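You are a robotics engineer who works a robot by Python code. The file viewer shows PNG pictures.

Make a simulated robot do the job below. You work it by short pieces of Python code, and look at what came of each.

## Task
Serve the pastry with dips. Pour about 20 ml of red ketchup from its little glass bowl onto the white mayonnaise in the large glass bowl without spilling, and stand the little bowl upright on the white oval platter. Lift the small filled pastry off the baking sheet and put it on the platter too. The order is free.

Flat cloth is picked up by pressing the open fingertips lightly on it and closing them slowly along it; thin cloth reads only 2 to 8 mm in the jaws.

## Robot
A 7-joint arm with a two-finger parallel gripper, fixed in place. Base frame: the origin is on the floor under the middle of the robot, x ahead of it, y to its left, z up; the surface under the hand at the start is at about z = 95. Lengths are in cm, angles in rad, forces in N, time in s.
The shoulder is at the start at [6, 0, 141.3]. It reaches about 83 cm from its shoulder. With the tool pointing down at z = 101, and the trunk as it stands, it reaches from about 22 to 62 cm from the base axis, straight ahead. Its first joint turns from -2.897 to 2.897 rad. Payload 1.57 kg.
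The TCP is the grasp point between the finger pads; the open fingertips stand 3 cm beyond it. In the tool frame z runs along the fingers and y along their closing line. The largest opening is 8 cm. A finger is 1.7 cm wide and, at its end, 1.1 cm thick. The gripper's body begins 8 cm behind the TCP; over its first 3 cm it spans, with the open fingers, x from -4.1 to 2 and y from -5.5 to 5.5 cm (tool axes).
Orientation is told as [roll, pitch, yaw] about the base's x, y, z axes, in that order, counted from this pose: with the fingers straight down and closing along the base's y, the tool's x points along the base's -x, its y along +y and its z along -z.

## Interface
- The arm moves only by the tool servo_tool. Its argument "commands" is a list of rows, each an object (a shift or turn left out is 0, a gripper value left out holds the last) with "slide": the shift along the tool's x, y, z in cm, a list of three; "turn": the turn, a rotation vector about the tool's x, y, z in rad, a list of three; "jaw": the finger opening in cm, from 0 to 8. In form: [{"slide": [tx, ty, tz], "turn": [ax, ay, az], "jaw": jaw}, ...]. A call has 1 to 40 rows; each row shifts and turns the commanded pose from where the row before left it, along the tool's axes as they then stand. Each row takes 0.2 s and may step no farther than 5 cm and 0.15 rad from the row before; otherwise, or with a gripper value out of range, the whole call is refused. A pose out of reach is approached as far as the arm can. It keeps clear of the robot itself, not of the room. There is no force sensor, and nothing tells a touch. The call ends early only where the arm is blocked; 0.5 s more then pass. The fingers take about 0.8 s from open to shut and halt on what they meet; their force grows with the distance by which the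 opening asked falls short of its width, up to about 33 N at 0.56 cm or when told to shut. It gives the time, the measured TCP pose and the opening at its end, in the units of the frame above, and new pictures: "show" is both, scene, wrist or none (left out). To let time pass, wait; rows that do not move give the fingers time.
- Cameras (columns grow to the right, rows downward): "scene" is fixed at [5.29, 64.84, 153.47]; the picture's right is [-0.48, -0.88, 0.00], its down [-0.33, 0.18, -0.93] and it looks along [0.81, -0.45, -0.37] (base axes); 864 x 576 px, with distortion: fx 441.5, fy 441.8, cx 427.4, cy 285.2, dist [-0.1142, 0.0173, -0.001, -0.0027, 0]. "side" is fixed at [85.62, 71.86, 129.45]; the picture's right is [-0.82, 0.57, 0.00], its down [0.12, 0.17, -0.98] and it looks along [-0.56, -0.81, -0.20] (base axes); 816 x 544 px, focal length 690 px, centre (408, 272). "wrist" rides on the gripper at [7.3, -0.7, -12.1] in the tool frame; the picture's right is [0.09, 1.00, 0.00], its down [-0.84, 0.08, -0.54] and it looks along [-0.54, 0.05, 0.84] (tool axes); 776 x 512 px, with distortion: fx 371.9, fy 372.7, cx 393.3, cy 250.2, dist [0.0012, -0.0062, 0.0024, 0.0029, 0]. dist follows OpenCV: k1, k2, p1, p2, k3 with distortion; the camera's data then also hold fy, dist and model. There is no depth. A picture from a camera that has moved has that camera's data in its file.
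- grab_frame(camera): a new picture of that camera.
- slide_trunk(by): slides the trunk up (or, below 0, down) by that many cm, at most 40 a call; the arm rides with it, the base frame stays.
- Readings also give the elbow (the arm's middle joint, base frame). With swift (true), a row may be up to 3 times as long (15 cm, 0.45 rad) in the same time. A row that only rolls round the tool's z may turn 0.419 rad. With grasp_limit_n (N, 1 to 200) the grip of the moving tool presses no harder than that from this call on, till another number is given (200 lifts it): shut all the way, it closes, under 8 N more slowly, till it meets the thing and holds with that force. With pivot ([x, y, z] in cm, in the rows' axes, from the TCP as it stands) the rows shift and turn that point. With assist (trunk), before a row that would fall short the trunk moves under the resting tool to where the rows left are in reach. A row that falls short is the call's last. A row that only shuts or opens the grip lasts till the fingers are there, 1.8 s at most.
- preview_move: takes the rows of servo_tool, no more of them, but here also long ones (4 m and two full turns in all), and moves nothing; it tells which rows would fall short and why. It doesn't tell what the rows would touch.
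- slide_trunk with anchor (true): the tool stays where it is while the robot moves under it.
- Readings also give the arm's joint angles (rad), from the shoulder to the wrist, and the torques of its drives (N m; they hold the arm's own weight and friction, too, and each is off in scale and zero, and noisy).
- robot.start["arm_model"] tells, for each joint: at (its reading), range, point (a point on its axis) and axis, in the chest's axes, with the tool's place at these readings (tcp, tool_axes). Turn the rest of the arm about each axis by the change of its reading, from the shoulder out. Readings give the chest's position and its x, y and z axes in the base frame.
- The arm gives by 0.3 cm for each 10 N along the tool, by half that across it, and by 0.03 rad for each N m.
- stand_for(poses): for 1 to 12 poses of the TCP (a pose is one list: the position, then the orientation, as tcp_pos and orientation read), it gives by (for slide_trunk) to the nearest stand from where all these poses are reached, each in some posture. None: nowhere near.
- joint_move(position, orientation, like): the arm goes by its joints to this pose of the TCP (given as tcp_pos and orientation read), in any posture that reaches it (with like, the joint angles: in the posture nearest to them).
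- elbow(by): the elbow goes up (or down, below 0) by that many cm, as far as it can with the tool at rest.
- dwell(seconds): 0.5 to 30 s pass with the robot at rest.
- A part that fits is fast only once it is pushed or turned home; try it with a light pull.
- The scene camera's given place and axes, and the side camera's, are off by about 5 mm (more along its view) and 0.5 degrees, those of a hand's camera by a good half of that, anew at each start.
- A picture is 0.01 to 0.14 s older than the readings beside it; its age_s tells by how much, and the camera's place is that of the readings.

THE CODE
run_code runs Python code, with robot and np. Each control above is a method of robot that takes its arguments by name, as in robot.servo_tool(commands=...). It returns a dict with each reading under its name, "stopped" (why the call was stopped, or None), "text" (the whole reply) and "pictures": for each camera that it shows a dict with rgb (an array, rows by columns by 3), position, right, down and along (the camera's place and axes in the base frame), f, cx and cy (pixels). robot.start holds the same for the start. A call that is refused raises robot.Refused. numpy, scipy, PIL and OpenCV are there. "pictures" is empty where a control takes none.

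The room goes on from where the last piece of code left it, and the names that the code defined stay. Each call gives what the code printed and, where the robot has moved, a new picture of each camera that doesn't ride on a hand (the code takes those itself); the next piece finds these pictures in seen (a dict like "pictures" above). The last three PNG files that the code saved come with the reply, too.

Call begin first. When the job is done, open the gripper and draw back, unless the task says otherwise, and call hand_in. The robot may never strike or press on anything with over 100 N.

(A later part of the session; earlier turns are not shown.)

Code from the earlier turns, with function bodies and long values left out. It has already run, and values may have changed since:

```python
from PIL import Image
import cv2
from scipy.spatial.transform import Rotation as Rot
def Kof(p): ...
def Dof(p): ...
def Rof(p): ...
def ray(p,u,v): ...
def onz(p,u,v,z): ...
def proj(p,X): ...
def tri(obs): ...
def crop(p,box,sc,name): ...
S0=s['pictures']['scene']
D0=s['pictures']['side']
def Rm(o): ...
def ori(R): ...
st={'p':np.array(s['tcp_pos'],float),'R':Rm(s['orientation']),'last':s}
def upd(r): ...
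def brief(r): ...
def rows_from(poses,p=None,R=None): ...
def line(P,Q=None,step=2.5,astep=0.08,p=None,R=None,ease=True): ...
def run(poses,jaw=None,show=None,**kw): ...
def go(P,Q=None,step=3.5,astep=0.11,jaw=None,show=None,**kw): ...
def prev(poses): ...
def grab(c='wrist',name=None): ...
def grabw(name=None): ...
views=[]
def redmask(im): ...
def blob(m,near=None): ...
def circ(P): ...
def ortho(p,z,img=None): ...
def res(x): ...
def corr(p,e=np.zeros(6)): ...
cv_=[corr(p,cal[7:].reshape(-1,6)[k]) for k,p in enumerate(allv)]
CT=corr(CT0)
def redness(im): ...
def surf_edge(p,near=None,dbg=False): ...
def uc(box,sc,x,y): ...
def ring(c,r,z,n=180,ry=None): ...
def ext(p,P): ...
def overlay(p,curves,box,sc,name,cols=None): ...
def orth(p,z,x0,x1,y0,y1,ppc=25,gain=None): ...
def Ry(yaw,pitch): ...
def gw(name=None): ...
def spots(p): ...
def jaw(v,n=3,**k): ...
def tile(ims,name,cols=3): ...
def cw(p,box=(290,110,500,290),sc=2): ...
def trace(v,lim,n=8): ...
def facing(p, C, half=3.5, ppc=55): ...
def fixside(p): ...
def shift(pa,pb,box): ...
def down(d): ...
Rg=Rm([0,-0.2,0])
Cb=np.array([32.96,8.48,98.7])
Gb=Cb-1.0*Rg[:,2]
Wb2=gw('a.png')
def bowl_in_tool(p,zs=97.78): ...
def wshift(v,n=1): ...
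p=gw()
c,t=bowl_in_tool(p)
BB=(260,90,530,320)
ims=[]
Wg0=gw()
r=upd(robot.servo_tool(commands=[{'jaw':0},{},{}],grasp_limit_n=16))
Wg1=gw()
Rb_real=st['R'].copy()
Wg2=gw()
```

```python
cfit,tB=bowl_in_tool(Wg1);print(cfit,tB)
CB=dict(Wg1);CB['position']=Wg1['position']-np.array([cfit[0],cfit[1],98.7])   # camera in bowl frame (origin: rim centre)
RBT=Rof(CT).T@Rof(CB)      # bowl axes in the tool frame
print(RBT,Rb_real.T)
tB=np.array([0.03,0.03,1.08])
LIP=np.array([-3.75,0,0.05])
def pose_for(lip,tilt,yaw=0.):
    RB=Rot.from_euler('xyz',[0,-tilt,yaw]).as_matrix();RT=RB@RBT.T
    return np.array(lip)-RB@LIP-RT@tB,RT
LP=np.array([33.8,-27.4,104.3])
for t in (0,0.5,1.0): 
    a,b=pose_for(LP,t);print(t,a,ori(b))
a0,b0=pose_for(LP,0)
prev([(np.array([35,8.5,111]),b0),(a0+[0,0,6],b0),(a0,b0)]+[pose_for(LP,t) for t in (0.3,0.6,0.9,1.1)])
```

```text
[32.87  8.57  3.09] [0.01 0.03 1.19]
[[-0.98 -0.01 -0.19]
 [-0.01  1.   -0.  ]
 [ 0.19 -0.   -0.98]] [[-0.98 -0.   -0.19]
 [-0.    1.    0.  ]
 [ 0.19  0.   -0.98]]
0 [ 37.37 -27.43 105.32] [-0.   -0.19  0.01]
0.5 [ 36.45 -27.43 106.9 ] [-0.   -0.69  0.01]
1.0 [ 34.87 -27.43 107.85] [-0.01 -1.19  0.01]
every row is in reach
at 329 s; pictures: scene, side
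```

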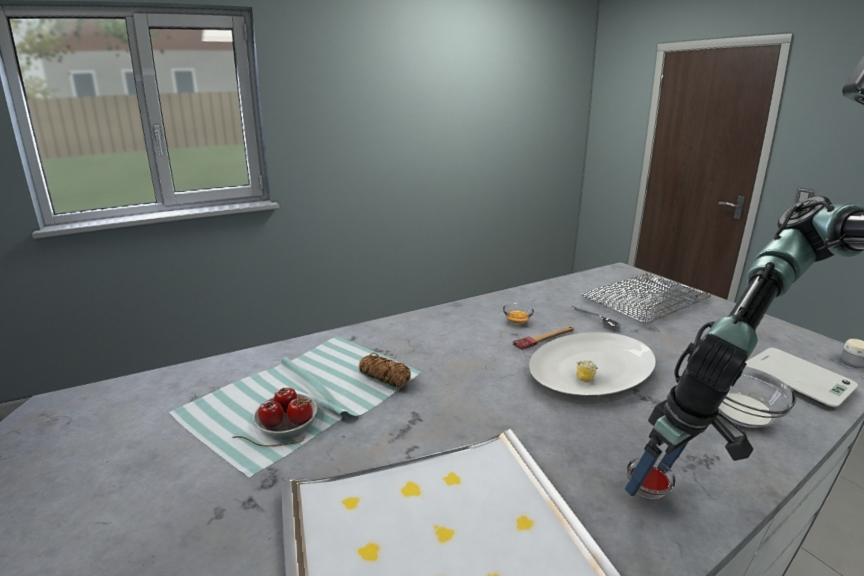

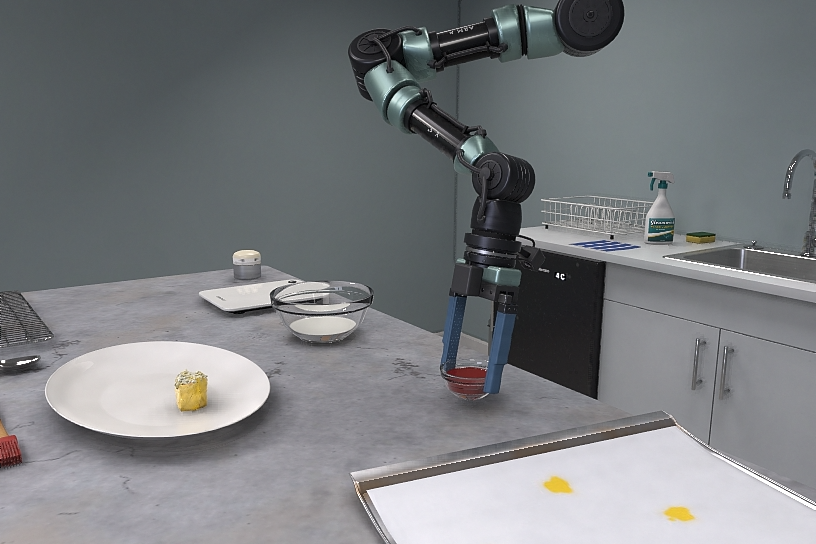

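```python
P1=np.array([39,8.5,112.]);P2=np.array([41,-27.4,113.])
prev([(P1,b0),((P1+P2)/2,b0),(P2,b0)])
go(P1,b0,step=1.5,astep=0.05)
go(P2,b0,step=1.8)
upd(robot.dwell(seconds=1.5));Wm2=gw()
overlay(Wm2,[ring((34.65,-27.41),8.39,103),ring((34.75,-27.43),5.5,97.3)],(200,0,600,400),2.4,'a.png')
go(a0+[0,0,5.5],b0,step=1.0);upd(robot.dwell(seconds=1));Wm3=gw()
overlay(Wm3,[ring((34.65,-27.41),8.39,103),ring((34.75,-27.43),5.5,97.3)],(180,0,620,400),2.2,'b.png')
Dm0=grab('side');Sm0=grab('scene')
```

```text
every row is in reach
t 332.3 p [38.9, 8.48, 112.11] o [-0.004, -0.2, 0.004] open 7.54 q [0.756, 1.663, -2.019, 2.239, 1.138, -1.162, 1.588] elbow [29.59, -18.58, 146.63] chest z 145.08 stopped None
t 339.1 p [41.14, -27.46, 112.92] o [0.003, -0.19, 0.005] open 7.54 q [1.492, 1.805, -2.096, 1.78, 1.676, -0.829, 0.206] elbow [10.79, -29.29, 150.43] chest z 144.87 stopped None
t 342.3 p [37.55, -27.48, 110.76] o [-0.005, -0.198, 0.005] open 7.54 q [1.573, 1.801, -2.162, 1.878, 1.573, -0.749, 0.253] elbow [8.42, -29.49, 150.37] chest z 145.01 stopped None
at 343 s; pictures: scene, side, a.png, b.png
```

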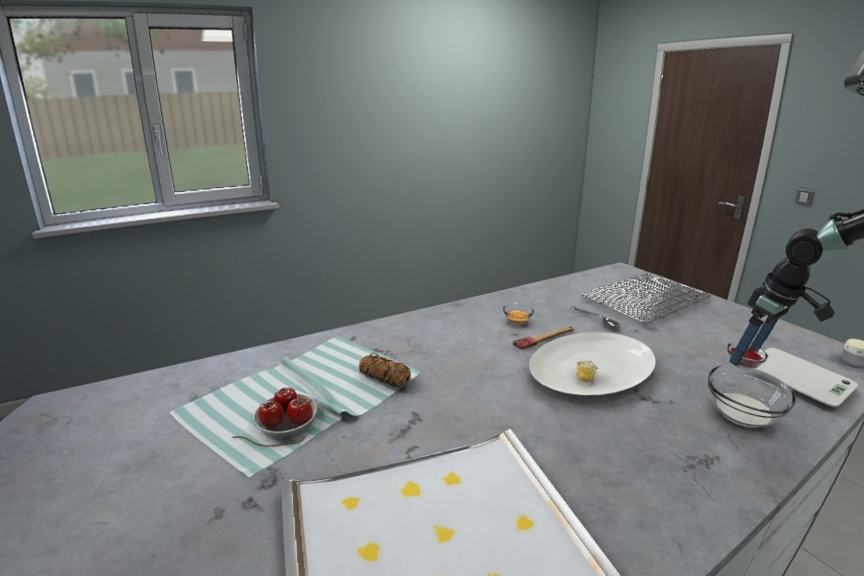

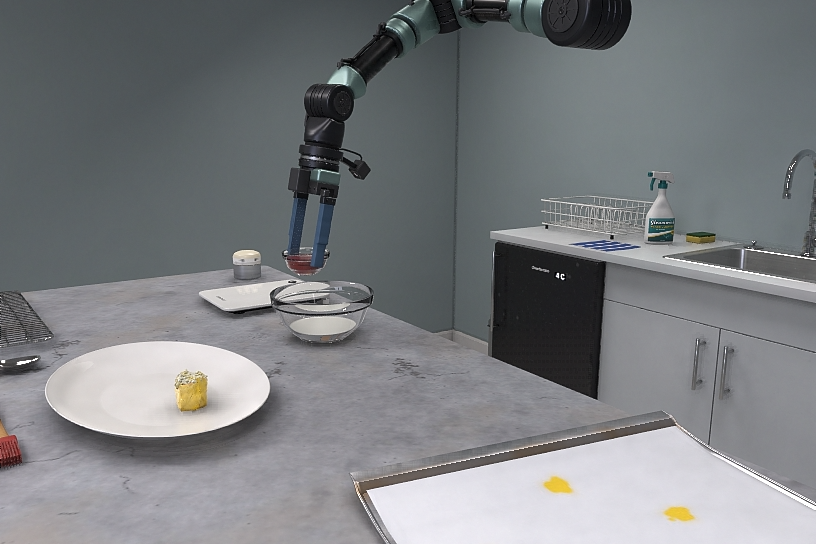

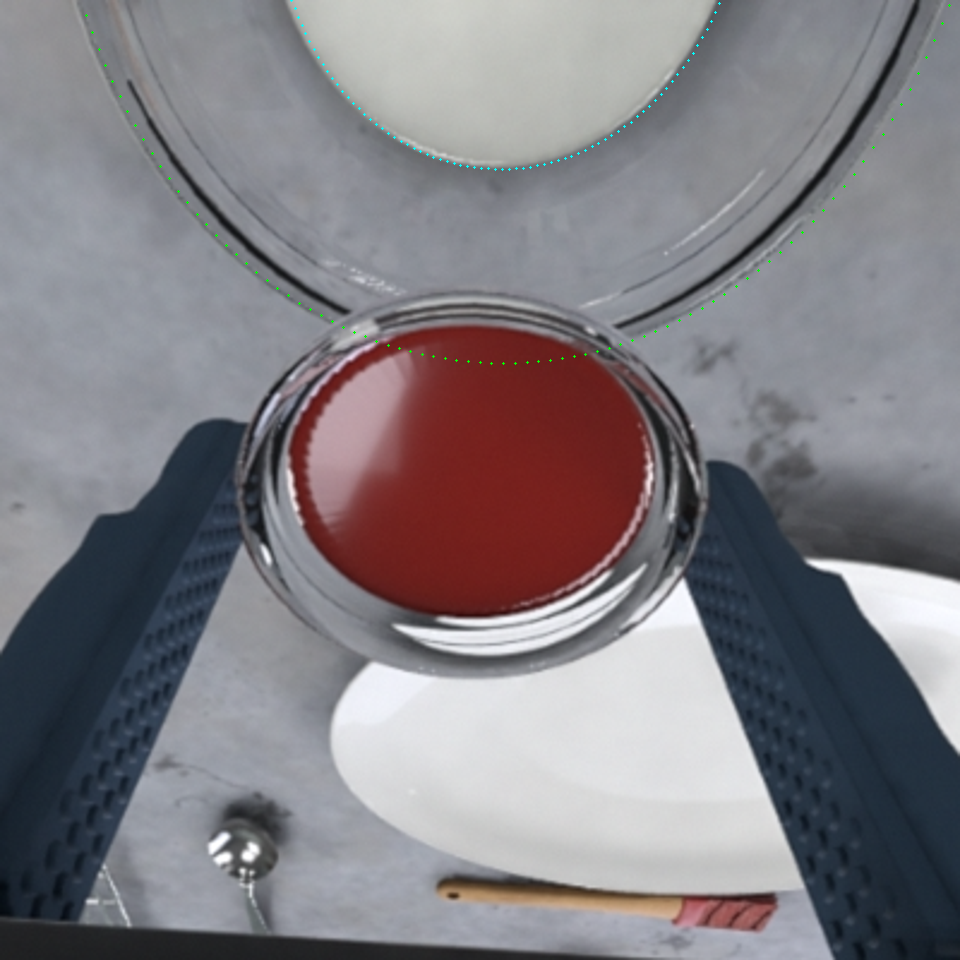

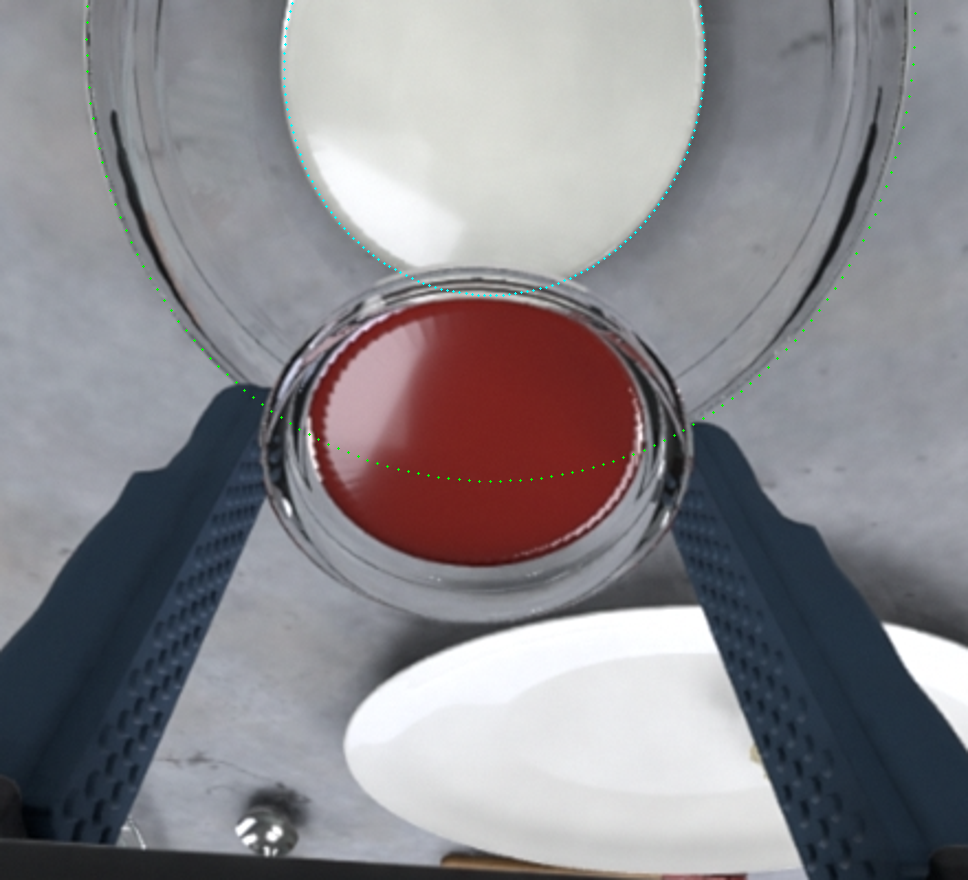

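```python
LP=np.array([33.7,-27.45,104.8])
cur={'t':0.}
def tilt_now():
    RB=st['R']@RBT;return float(np.arctan2(-RB[0,2],RB[2,2]))
def tilt_to(t,rate=0.03,lp=None):
    lp=LP if lp is None else lp
    t0=cur['t'];n=max(1,int(np.ceil(abs(t-t0)/rate)))
    poses=[pose_for(lp,x) for x in np.linspace(t0,t,n+1)]
    rows=rows_from(poses[1:],*poses[0])
    r=upd(robot.servo_tool(commands=rows));cur['t']=t
    if r['stopped']: print(r['text'])
    return r
log=[]
PB=(270,20,530,300)
def snap(lbl=''):
    p=gw();p['t']=st['last']['time'];p['tilt']=tilt_now();log.append(p)
    im=cw(p,PB,1.5).copy();cv2.putText(im,'%d t%.1f tilt %.1f'%(len(log)-1,p['t'],np.degrees(p['tilt'])),(4,im.shape[0]-8),0,0.5,(255,255,0),1);return im
go(*pose_for(LP,0),step=1.0);upd(robot.dwell(seconds=1))
ims=[snap()]
for t in (0.1,0.2):
    tilt_to(t);ims.append(snap());upd(robot.dwell(seconds=3));ims.append(snap())
upd(robot.dwell(seconds=4));ims.append(snap())
tile(ims,'a.png',3);crop(grab('side'),(250,220,400,360),6,'b.png');brief(st['last'])
```

```text
t 345.4 p [37.18, -27.42, 105.67] o [0.002, -0.19, 0.004] open 7.54 q [1.529, 1.689, -2.251, 1.792, 1.478, -0.696, 0.271] elbow [9.29, -30.06, 147.01] chest z 145.35 stopped None
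t 358.6 p [36.76, -27.36, 106.41] o [-0.007, -0.387, 0.01] open 7.54 q [1.716, 1.607, -2.213, 1.902, 1.206, -0.583, 0.351] elbow [3.86, -29.82, 145.13] chest z 145.8 stopped None
at 359 s; pictures: scene, side, a.png, b.png
```

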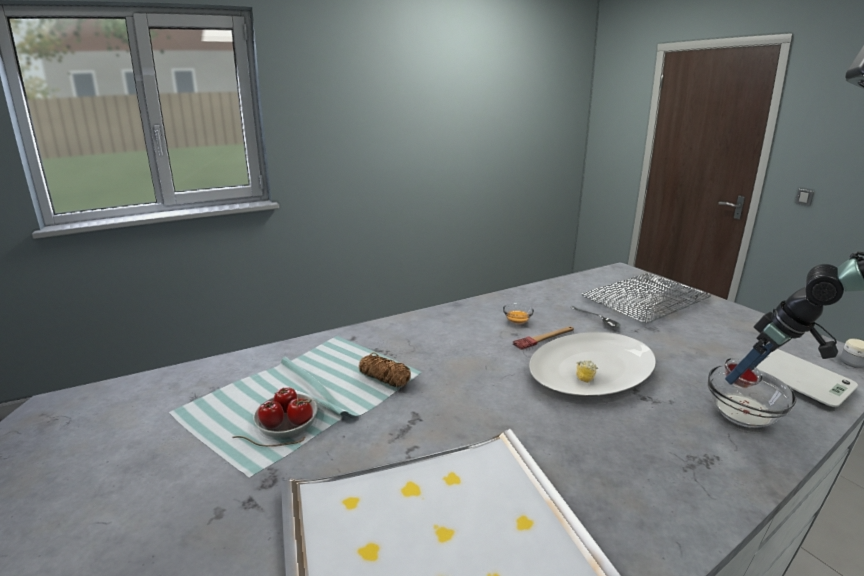

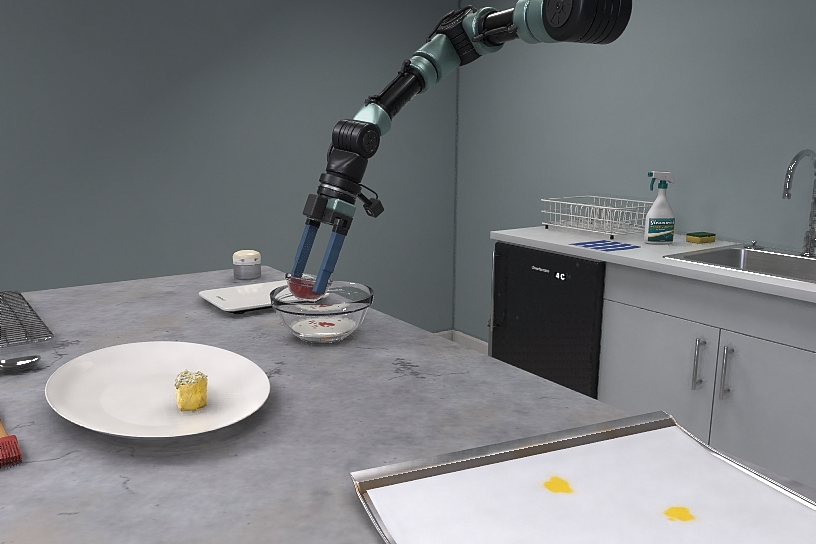

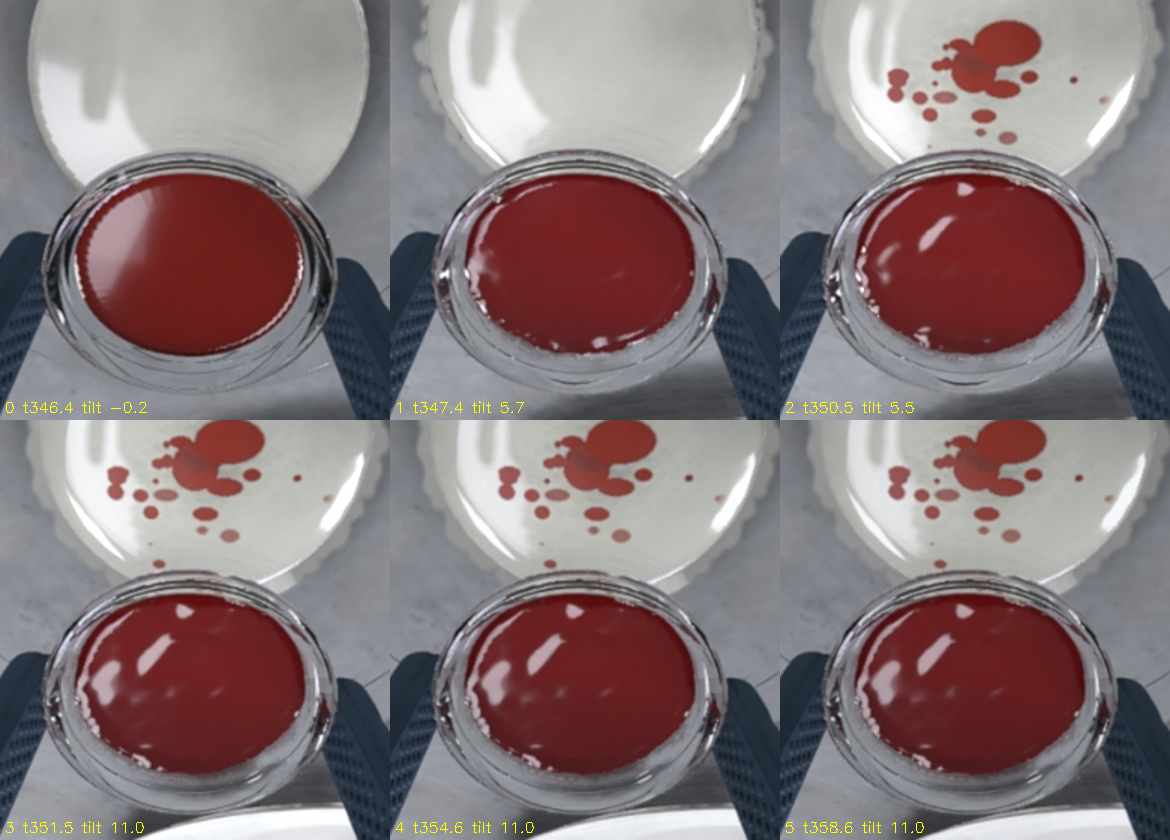

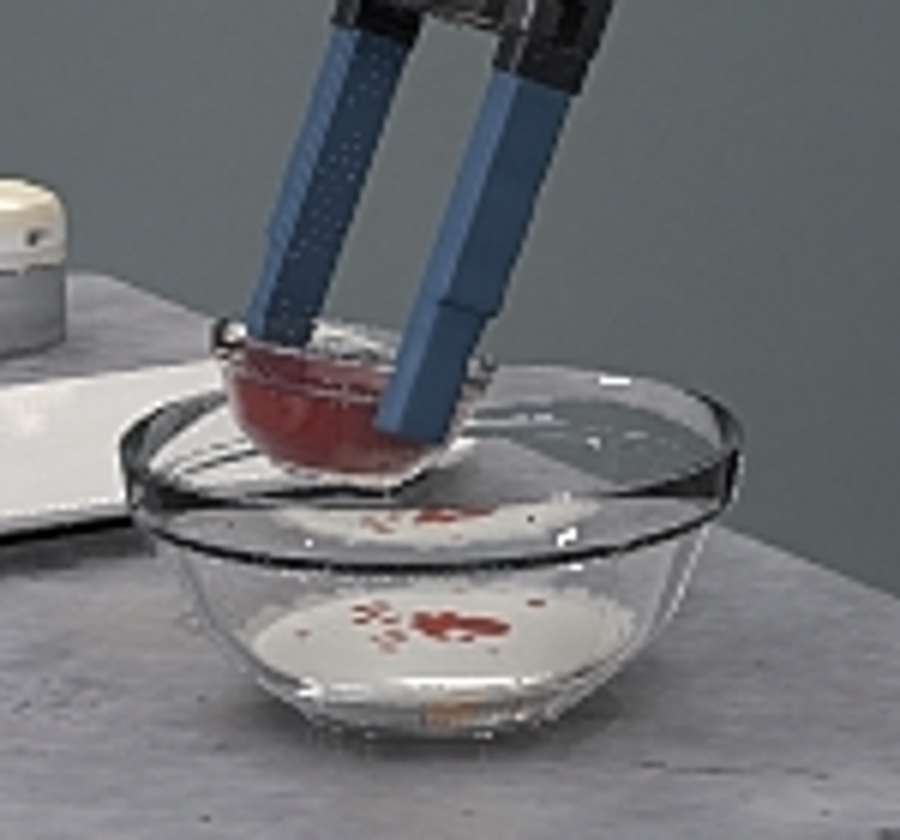

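```python
Image.fromarray(log[5]['rgb']).save('a.png')
tile([cw(log[i],(290,110,505,290),3) for i in (0,1,2,5)],'b.png',2)
Image.fromarray(np.hstack([orth(log[i],97.3,27.5,42,-34.5,-20.5,40) for i in (0,2)])).save('c.png')
```

```text
at 359 s; pictures: a.png, b.png, c.png
```

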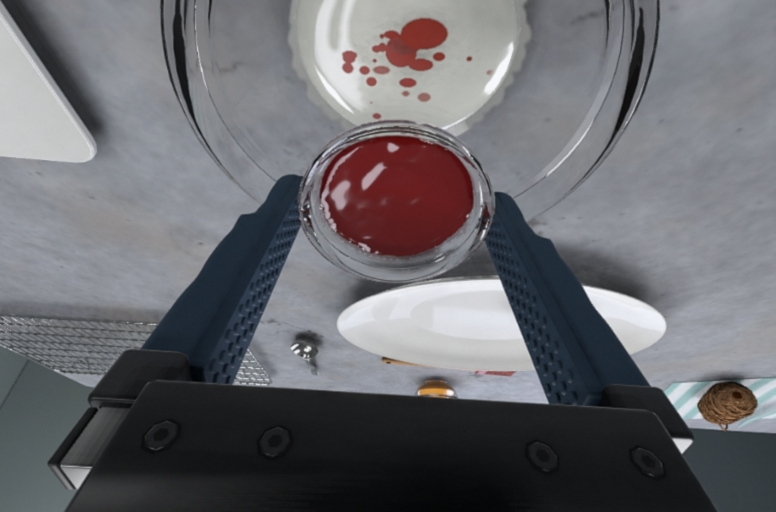

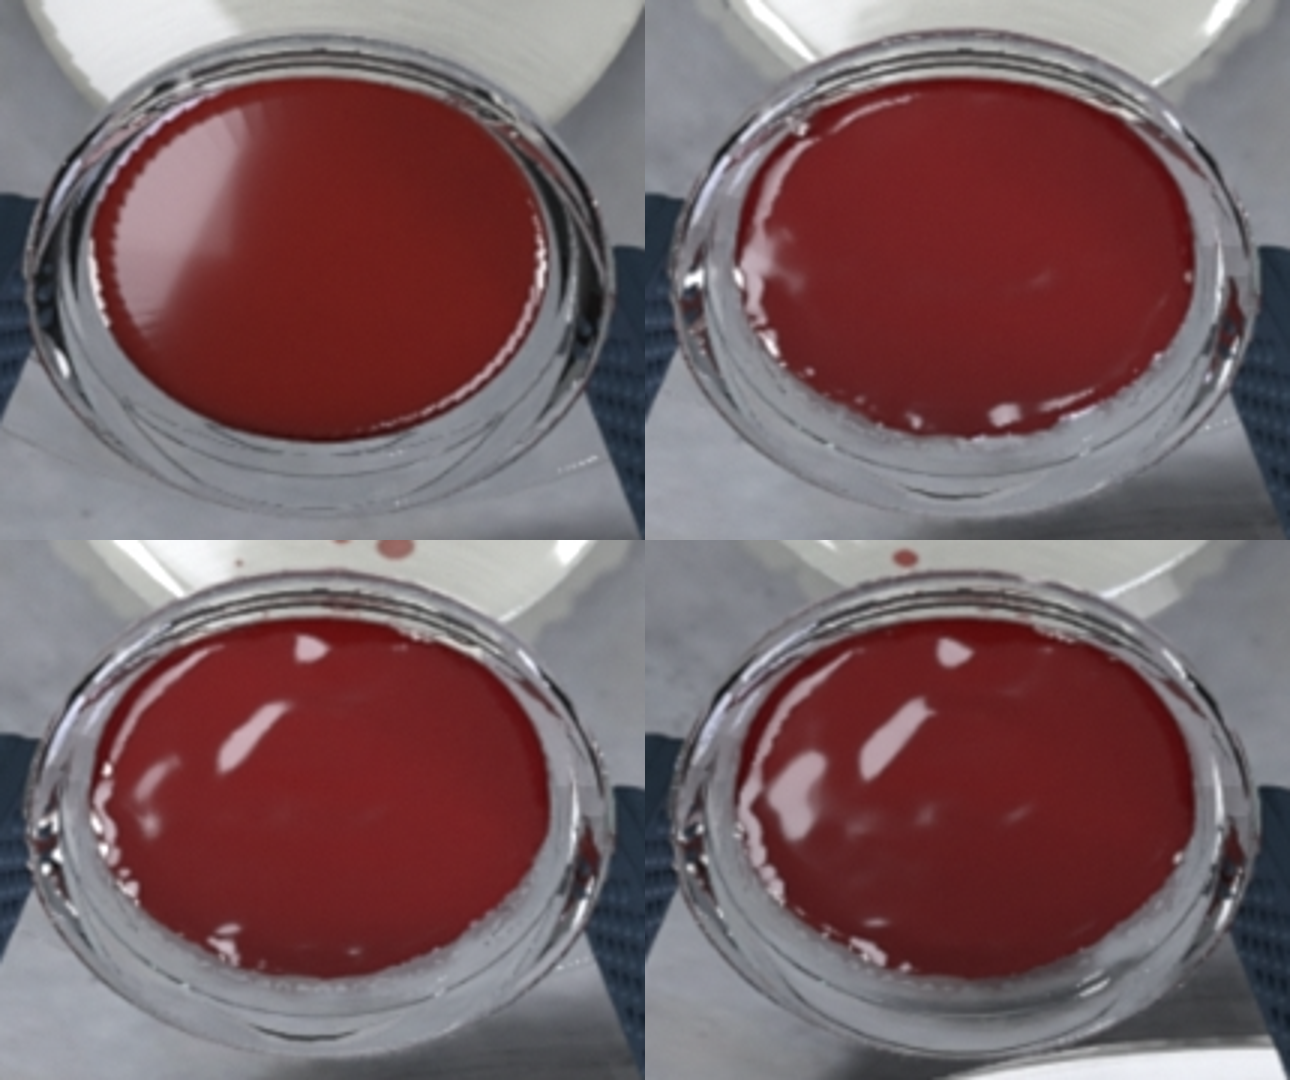

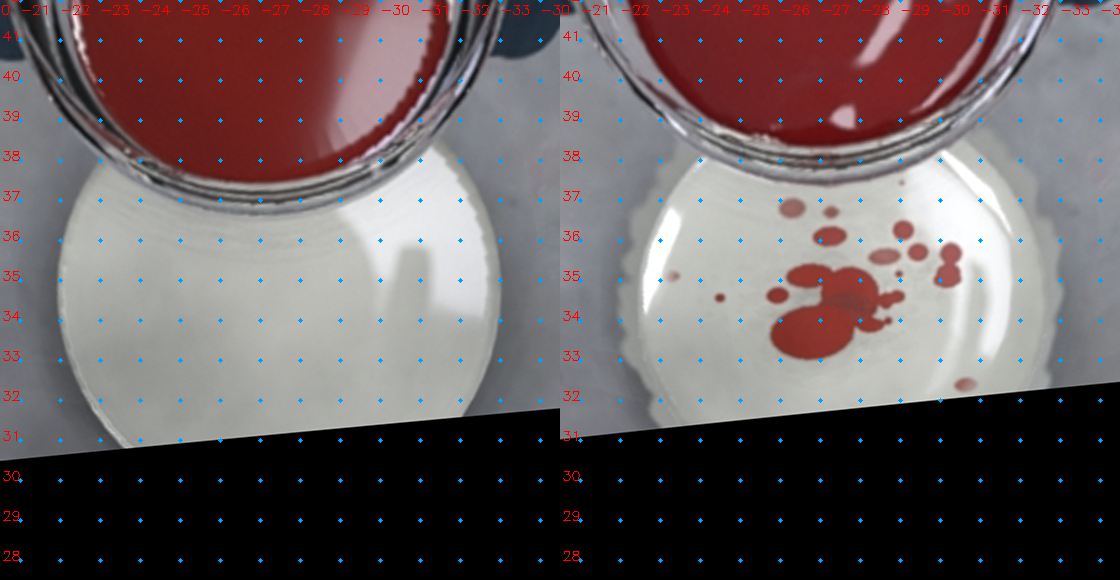

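```python
S=grab('scene');D=grab('side')
crop(S,(735,335,864,420),8,'a.png');crop(views[2],(0,440,90,512),9,'b.png')
Image.fromarray(orth(cv_[2],97,18,50,-68,-36,25)).save('c.png')
print(tri([(S0,841,388),(fixside(D0),305,286)]))
for uv in [(770,348),(857,381),(836,406),(746,360)]: print(onz(S0,*uv,97))
```

```text
(array([ 24.2 , -55.93,  97.3 ]), [0.21, 0.21])
[ 43.88 -62.16  97.  ]
[ 23.06 -64.44  97.  ]
[ 22.43 -47.47  97.  ]
[ 44.51 -49.51  97.  ]
at 359 s; pictures: a.png, b.png, c.png
```

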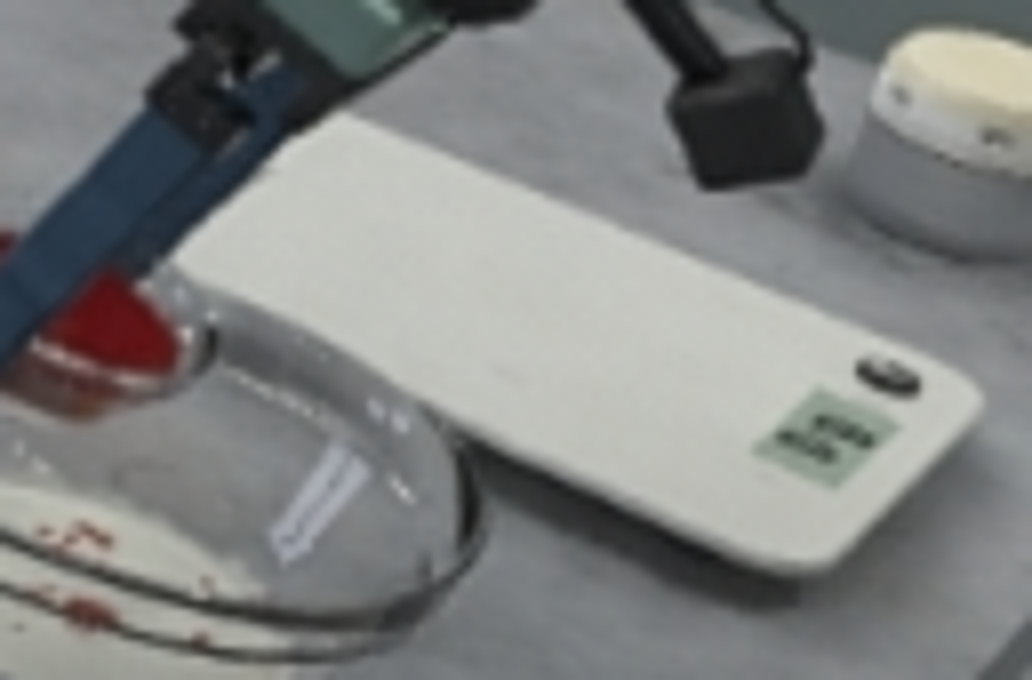

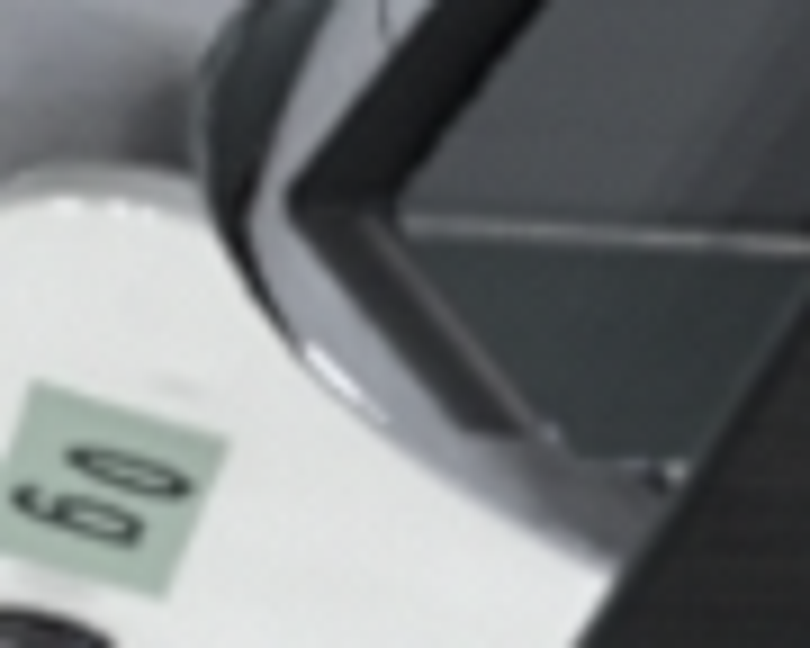

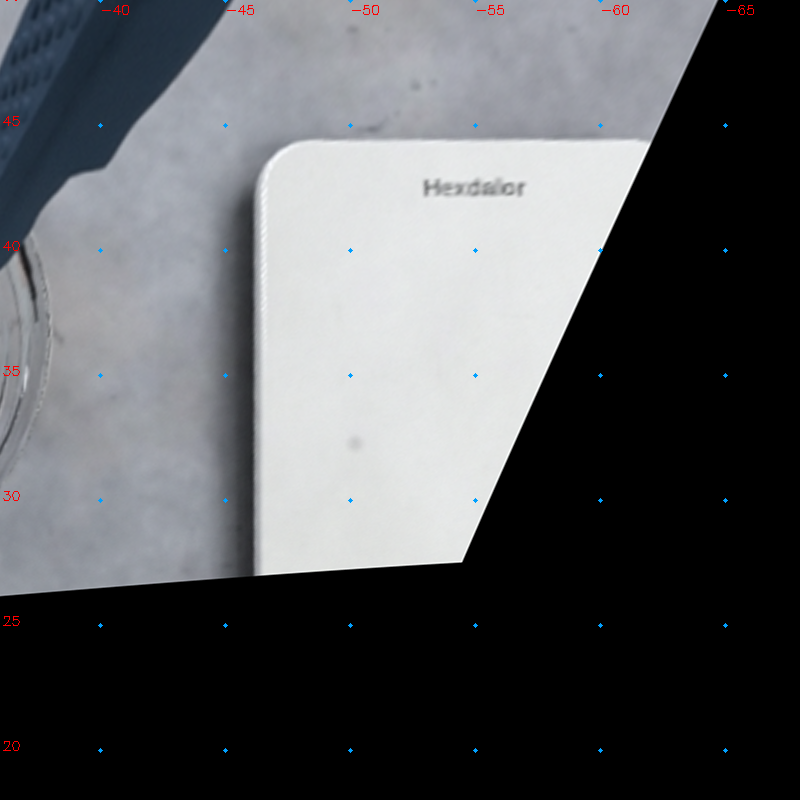

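```python
tilt_to(0,0.03)
a1,b1=pose_for(LP,0)
go(a1+[0,0,5.5],b1,step=1.0)
r=upd(robot.slide_trunk(by=-10,anchor=True));brief(r)
def upright(yaw): return Rot.from_euler('z',yaw).as_matrix()@RBT.T
Rs=upright(-1.0);Ps=np.array([33,-51.3,0.])
prev([(Ps+[0,0,110],Rs),(Ps+[0,0,101],Rs)])
```

```text
t 362.3 p [37.26, -27.54, 111.38] o [0.001, -0.186, 0.007] open 7.54 q [1.604, 1.744, -2.11, 1.866, 1.539, -0.826, 0.232] elbow [7.58, -29.68, 149.36] chest z 145.78 stopped None
t 364.5 p [37.17, -27.58, 111.47] o [0.001, -0.186, 0.009] open 7.54 q [1.693, 1.934, -1.911, 1.951, 1.778, -0.951, 0.15] elbow [5.41, -28.22, 145.36] chest z 135.76 stopped None
every row is in reach
at 364 s; pictures: scene, side
```

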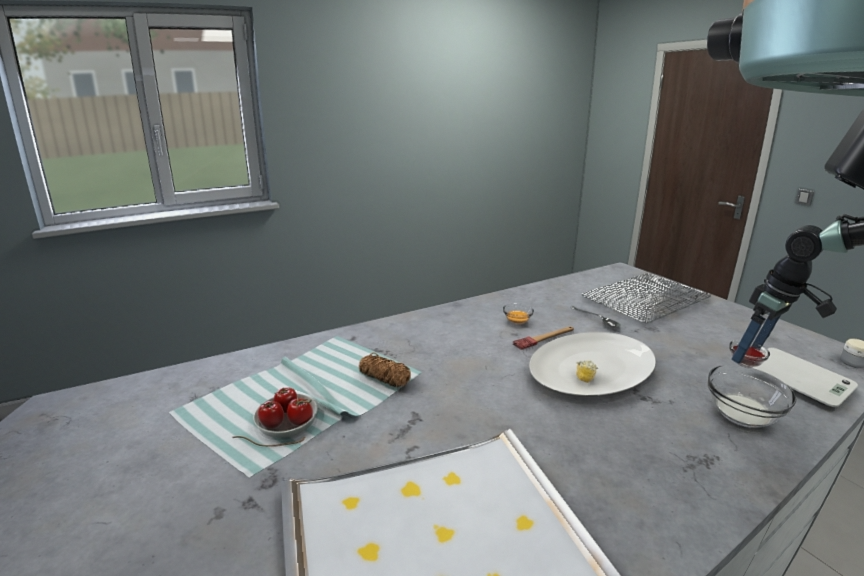

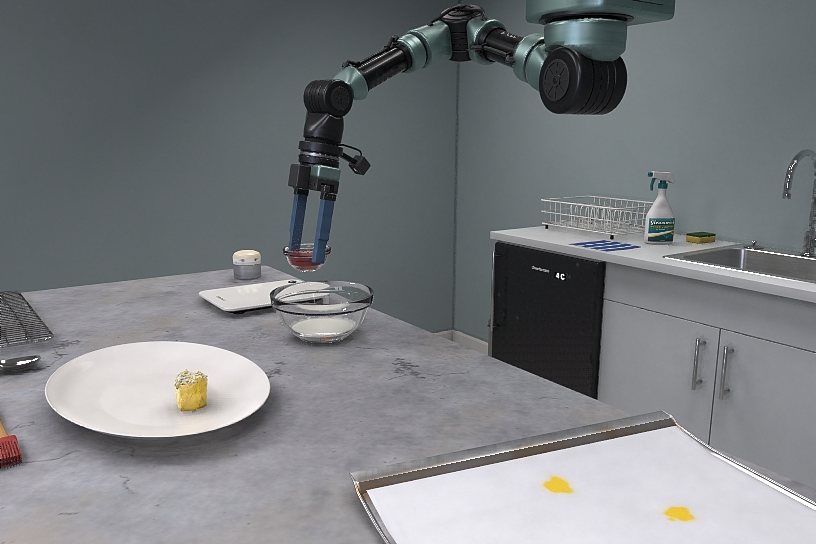

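```python
Wm4=gw('a.png')
go(Ps+[0,0,111],Rs,step=1.8,astep=0.08);upd(robot.dwell(seconds=0.5));Ws1=gw('b.png')
go(Ps+[0,0,104],Rs,step=1.2);upd(robot.dwell(seconds=0.5));Ws2=gw('c.png')
```

```text
t 369.1 p [33.08, -51.24, 110.85] o [0.002, -0.197, -1.001] open 7.54 q [1.614, 1.768, -1.988, 1.15, 1.843, -1.11, 0.475] elbow [7.42, -29.85, 140.5] chest z 135.53 stopped None
t 371.7 p [32.92, -51.28, 103.93] o [0.002, -0.197, -1.001] open 7.54 q [1.583, 1.672, -2.066, 1.103, 1.81, -1.009, 0.471] elbow [8.16, -30.23, 136.44] chest z 134.78 stopped None
at 372 s; pictures: scene, side, a.png, b.png, c.png
```

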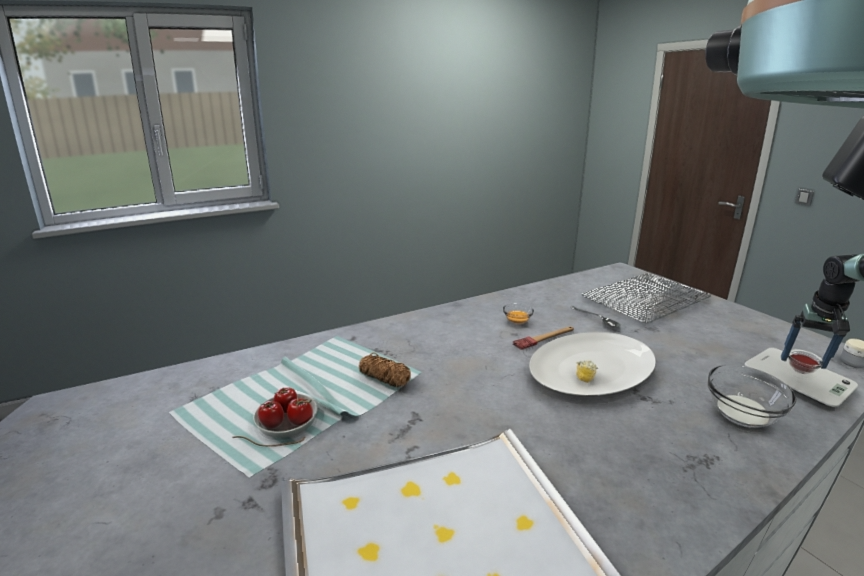

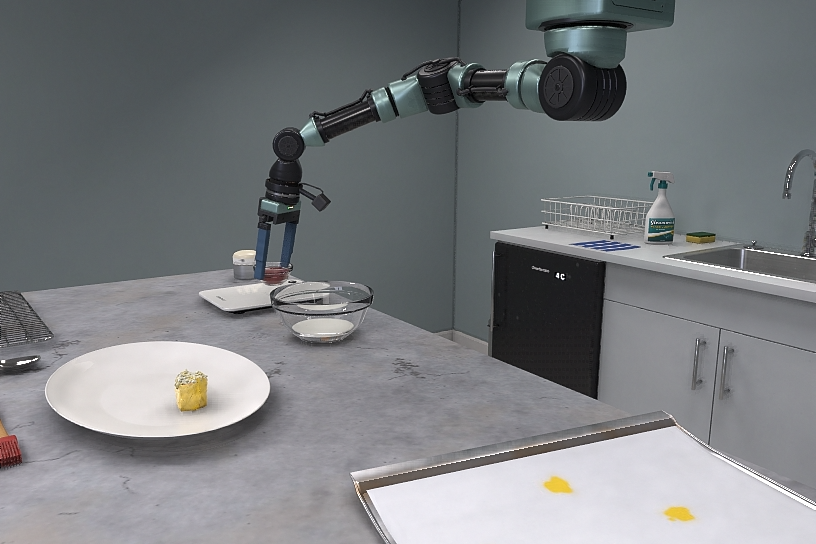

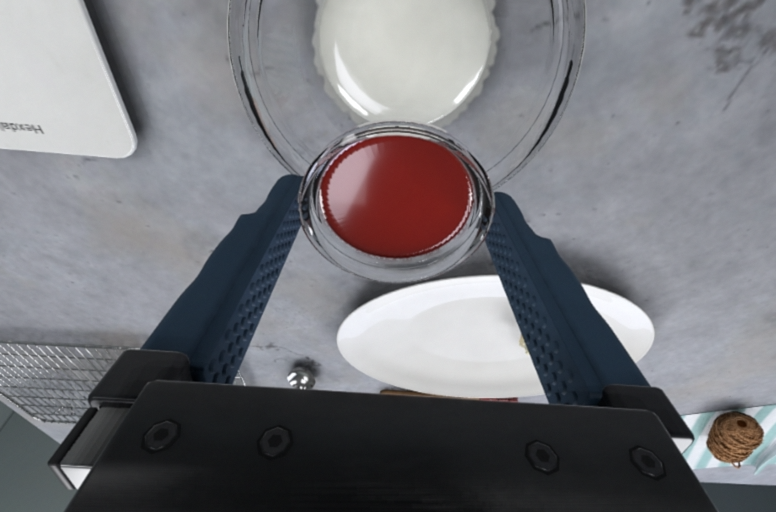

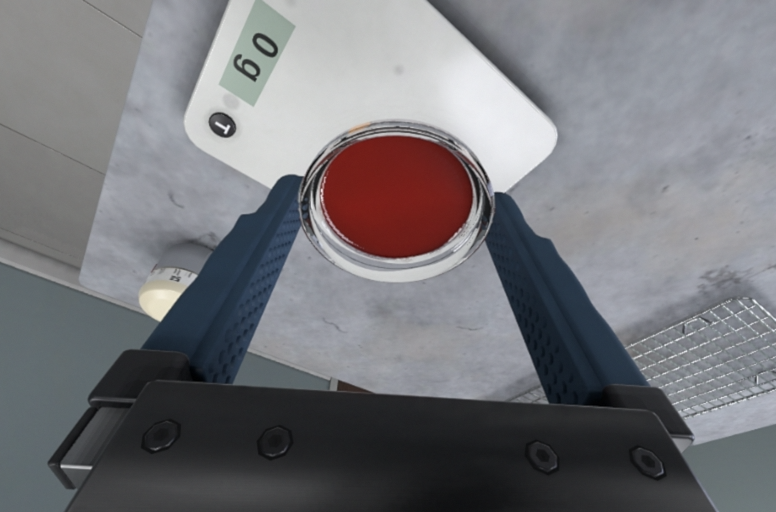

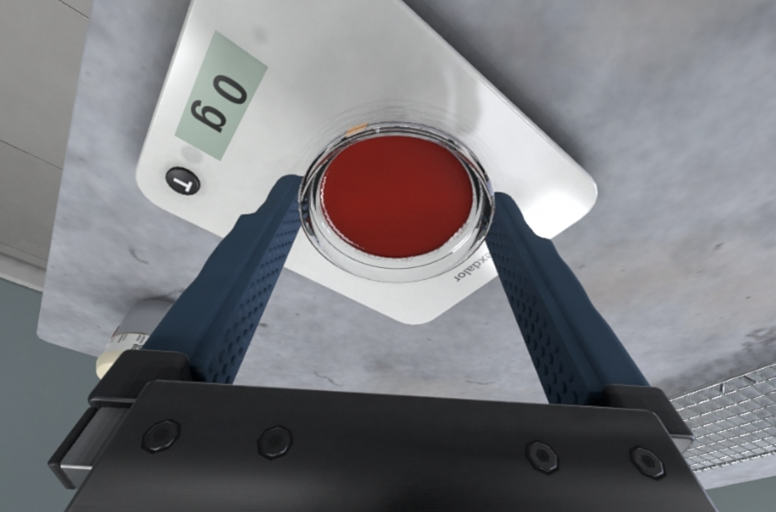

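```python
for a,b in [((296,27),(267.5,67)),((253,106),(220,160)),((220,84),(175,135)),((222,125),(182,181))]:
    print(tri([(Ws1,*a),(Ws2,*b)]))
print('spot',tri([(Ws1,399,70),(cv_[2],*proj(cv_[2],[32.25,-50.2,97])[0])]))
def disp(p,z=97.0):
    a,b=np.meshgrid(np.arange(27.2,21.8,-1/30),np.arange(-50.2,-59.8,-1/30),indexing='ij')
    uv=proj(p,np.c_[a.ravel(),b.ravel(),np.full(a.size,z)]).reshape(*a.shape,2).astype(np.float32)
    im=cv2.remap(p['rgb'],uv[...,0],uv[...,1],cv2.INTER_CUBIC).copy();cv2.putText(im,'z %.2f'%p['tp'][2],(2,14),0,0.5,(255,0,0),1);return im
go(Ps+[0,0,102.5],Rs,step=0.6);upd(robot.dwell(seconds=0.5))
tile([disp(Ws1),disp(Ws2),disp(gw())],'a.png',3)
```

```text
(array([ 26.17, -51.3 ,  98.83]), [0.02, 0.02])
(array([ 26.09, -57.16,  98.19]), [0.01, 0.01])
(array([ 23.96, -56.99,  98.43]), [0.0, 0.0])
(array([ 24.97, -59.61,  98.24]), [0.01, 0.01])
spot (array([ 32.2 , -50.04,  97.21]), [0.0, 0.0])
t 373.4 p [32.89, -51.35, 102.4] o [-0.004, -0.186, -0.99] open 7.54 q [1.566, 1.639, -2.07, 1.07, 1.798, -1.004, 0.454] elbow [8.89, -29.94, 135.33] chest z 134.78 stopped None
at 374 s; pictures: scene, side, a.png
```

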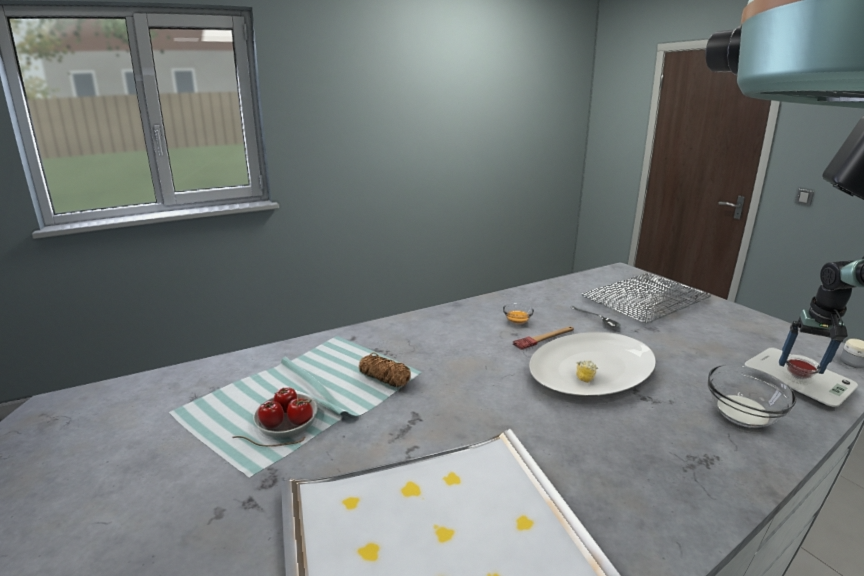

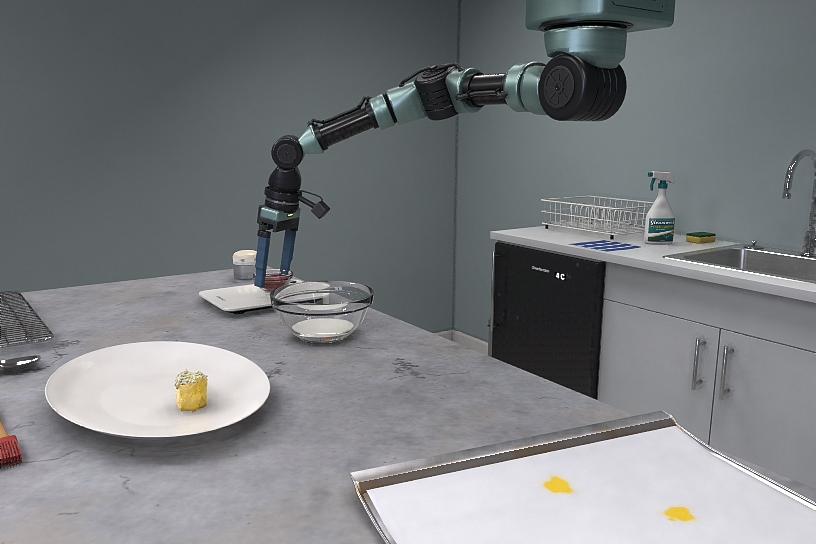

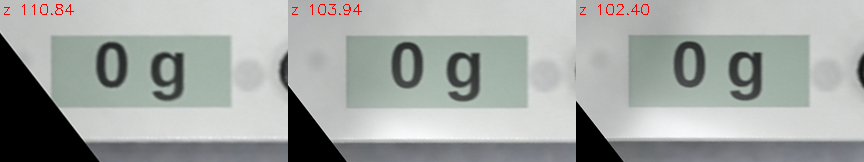

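```python
def inkw(p):
    im=disp(p,97.2).astype(float);g=(im[...,1]-im[...,0]>8)&(im[...,1]>110);g[:20]=0
    ys,xs=np.nonzero(g);y0,y1,x0,x1=np.percentile(ys,1),np.percentile(ys,99),np.percentile(xs,1),np.percentile(xs,99)
    d=im[int(y0):int(y1),int(x0):int(x1)].mean(2)<90;c=np.nonzero(d.any(0))[0];return (c.max()-c.min()),int(d.sum())
ims=[];w0=inkw(gw());print(w0)
for i in range(8):
    down(0.15);upd(robot.dwell(seconds=0.7));p=gw();w=inkw(p);print(st['p'],w);ims.append(disp(p,97.2))
    if w[0]>w0[0]+12: break
tile(ims,'a.png',4)
```

```text
(np.int64(84), 1419)
[ 32.99 -51.31 102.28] (np.int64(85), 1434)
[ 32.91 -51.31 102.17] (np.int64(85), 1528)
[ 33.07 -51.43 101.96] (np.int64(84), 1524)
[ 32.93 -51.33 101.81] (np.int64(85), 1617)
[ 32.92 -51.36 101.66] (np.int64(84), 1519)
[ 32.83 -51.34 101.65] (np.int64(85), 1514)
[ 32.82 -51.17 101.54] (np.int64(143), 2456)
at 383 s; pictures: scene, side, a.png
```

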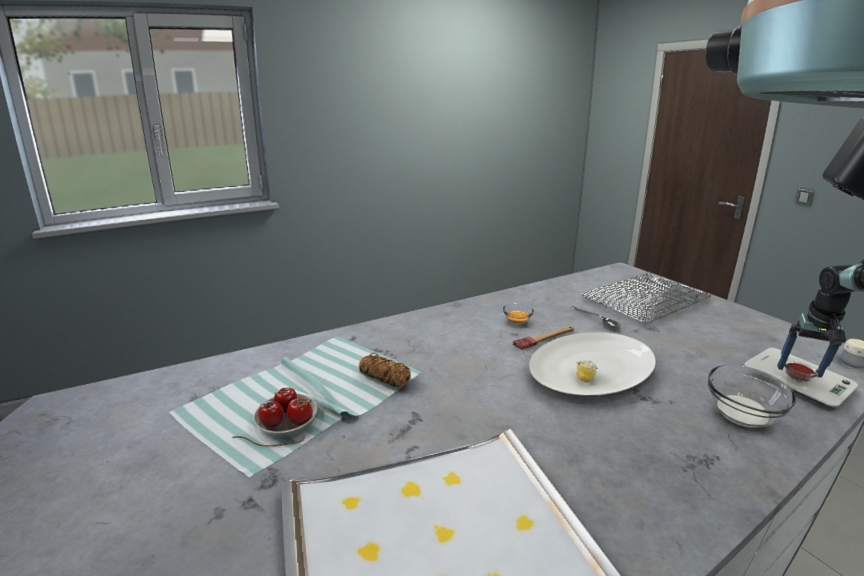

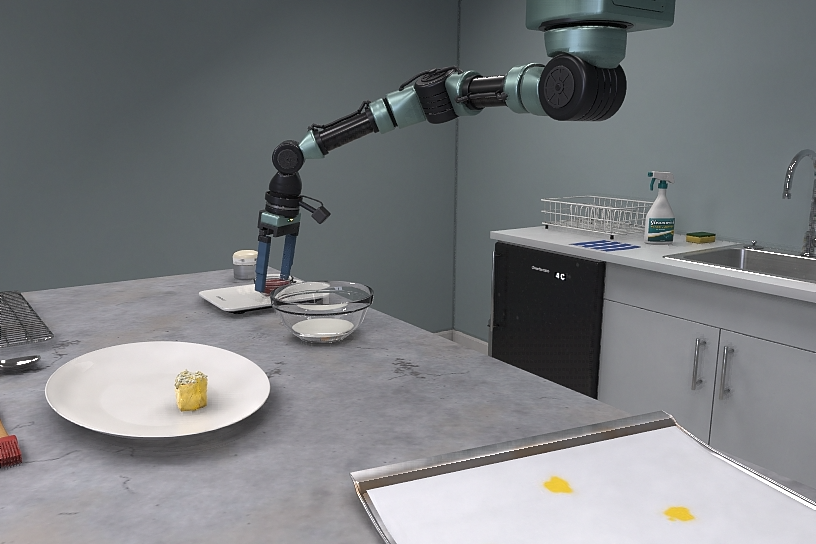

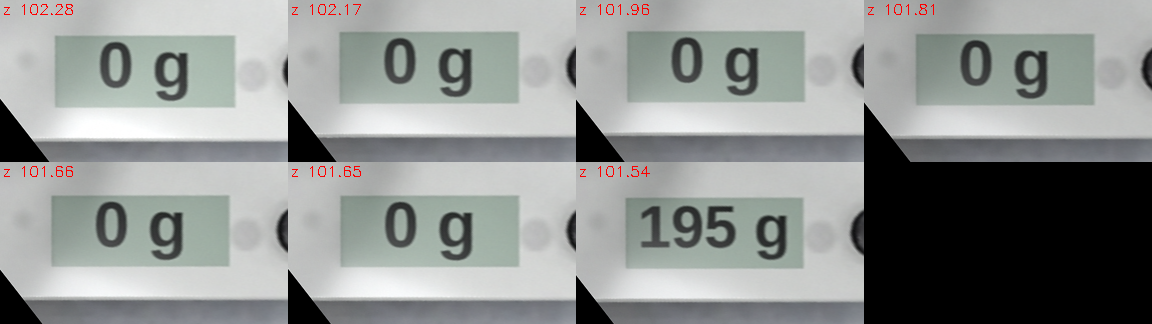

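```python
Zs=101.52
r=upd(robot.servo_tool(commands=[{'jaw':8.0},{},{}],grasp_limit_n=200));brief(r)
ims=[]
for i in range(3):
    upd(robot.dwell(seconds=1.5));p=gw();ims.append(disp(p,97.1))
Wsc0=p
tile(ims,'a.png',3);tile([cw(Wg0,BB),cw(p,BB)],'b.png',2)
```

```text
t 383.5 p [32.91, -51.16, 101.43] o [-0.001, -0.19, -0.989] open 8.02 q [1.564, 1.616, -2.075, 1.061, 1.784, -0.99, 0.456] elbow [9.23, -30.04, 134.44] chest z 134.78 stopped None
at 388 s; pictures: scene, side, a.png, b.png
```

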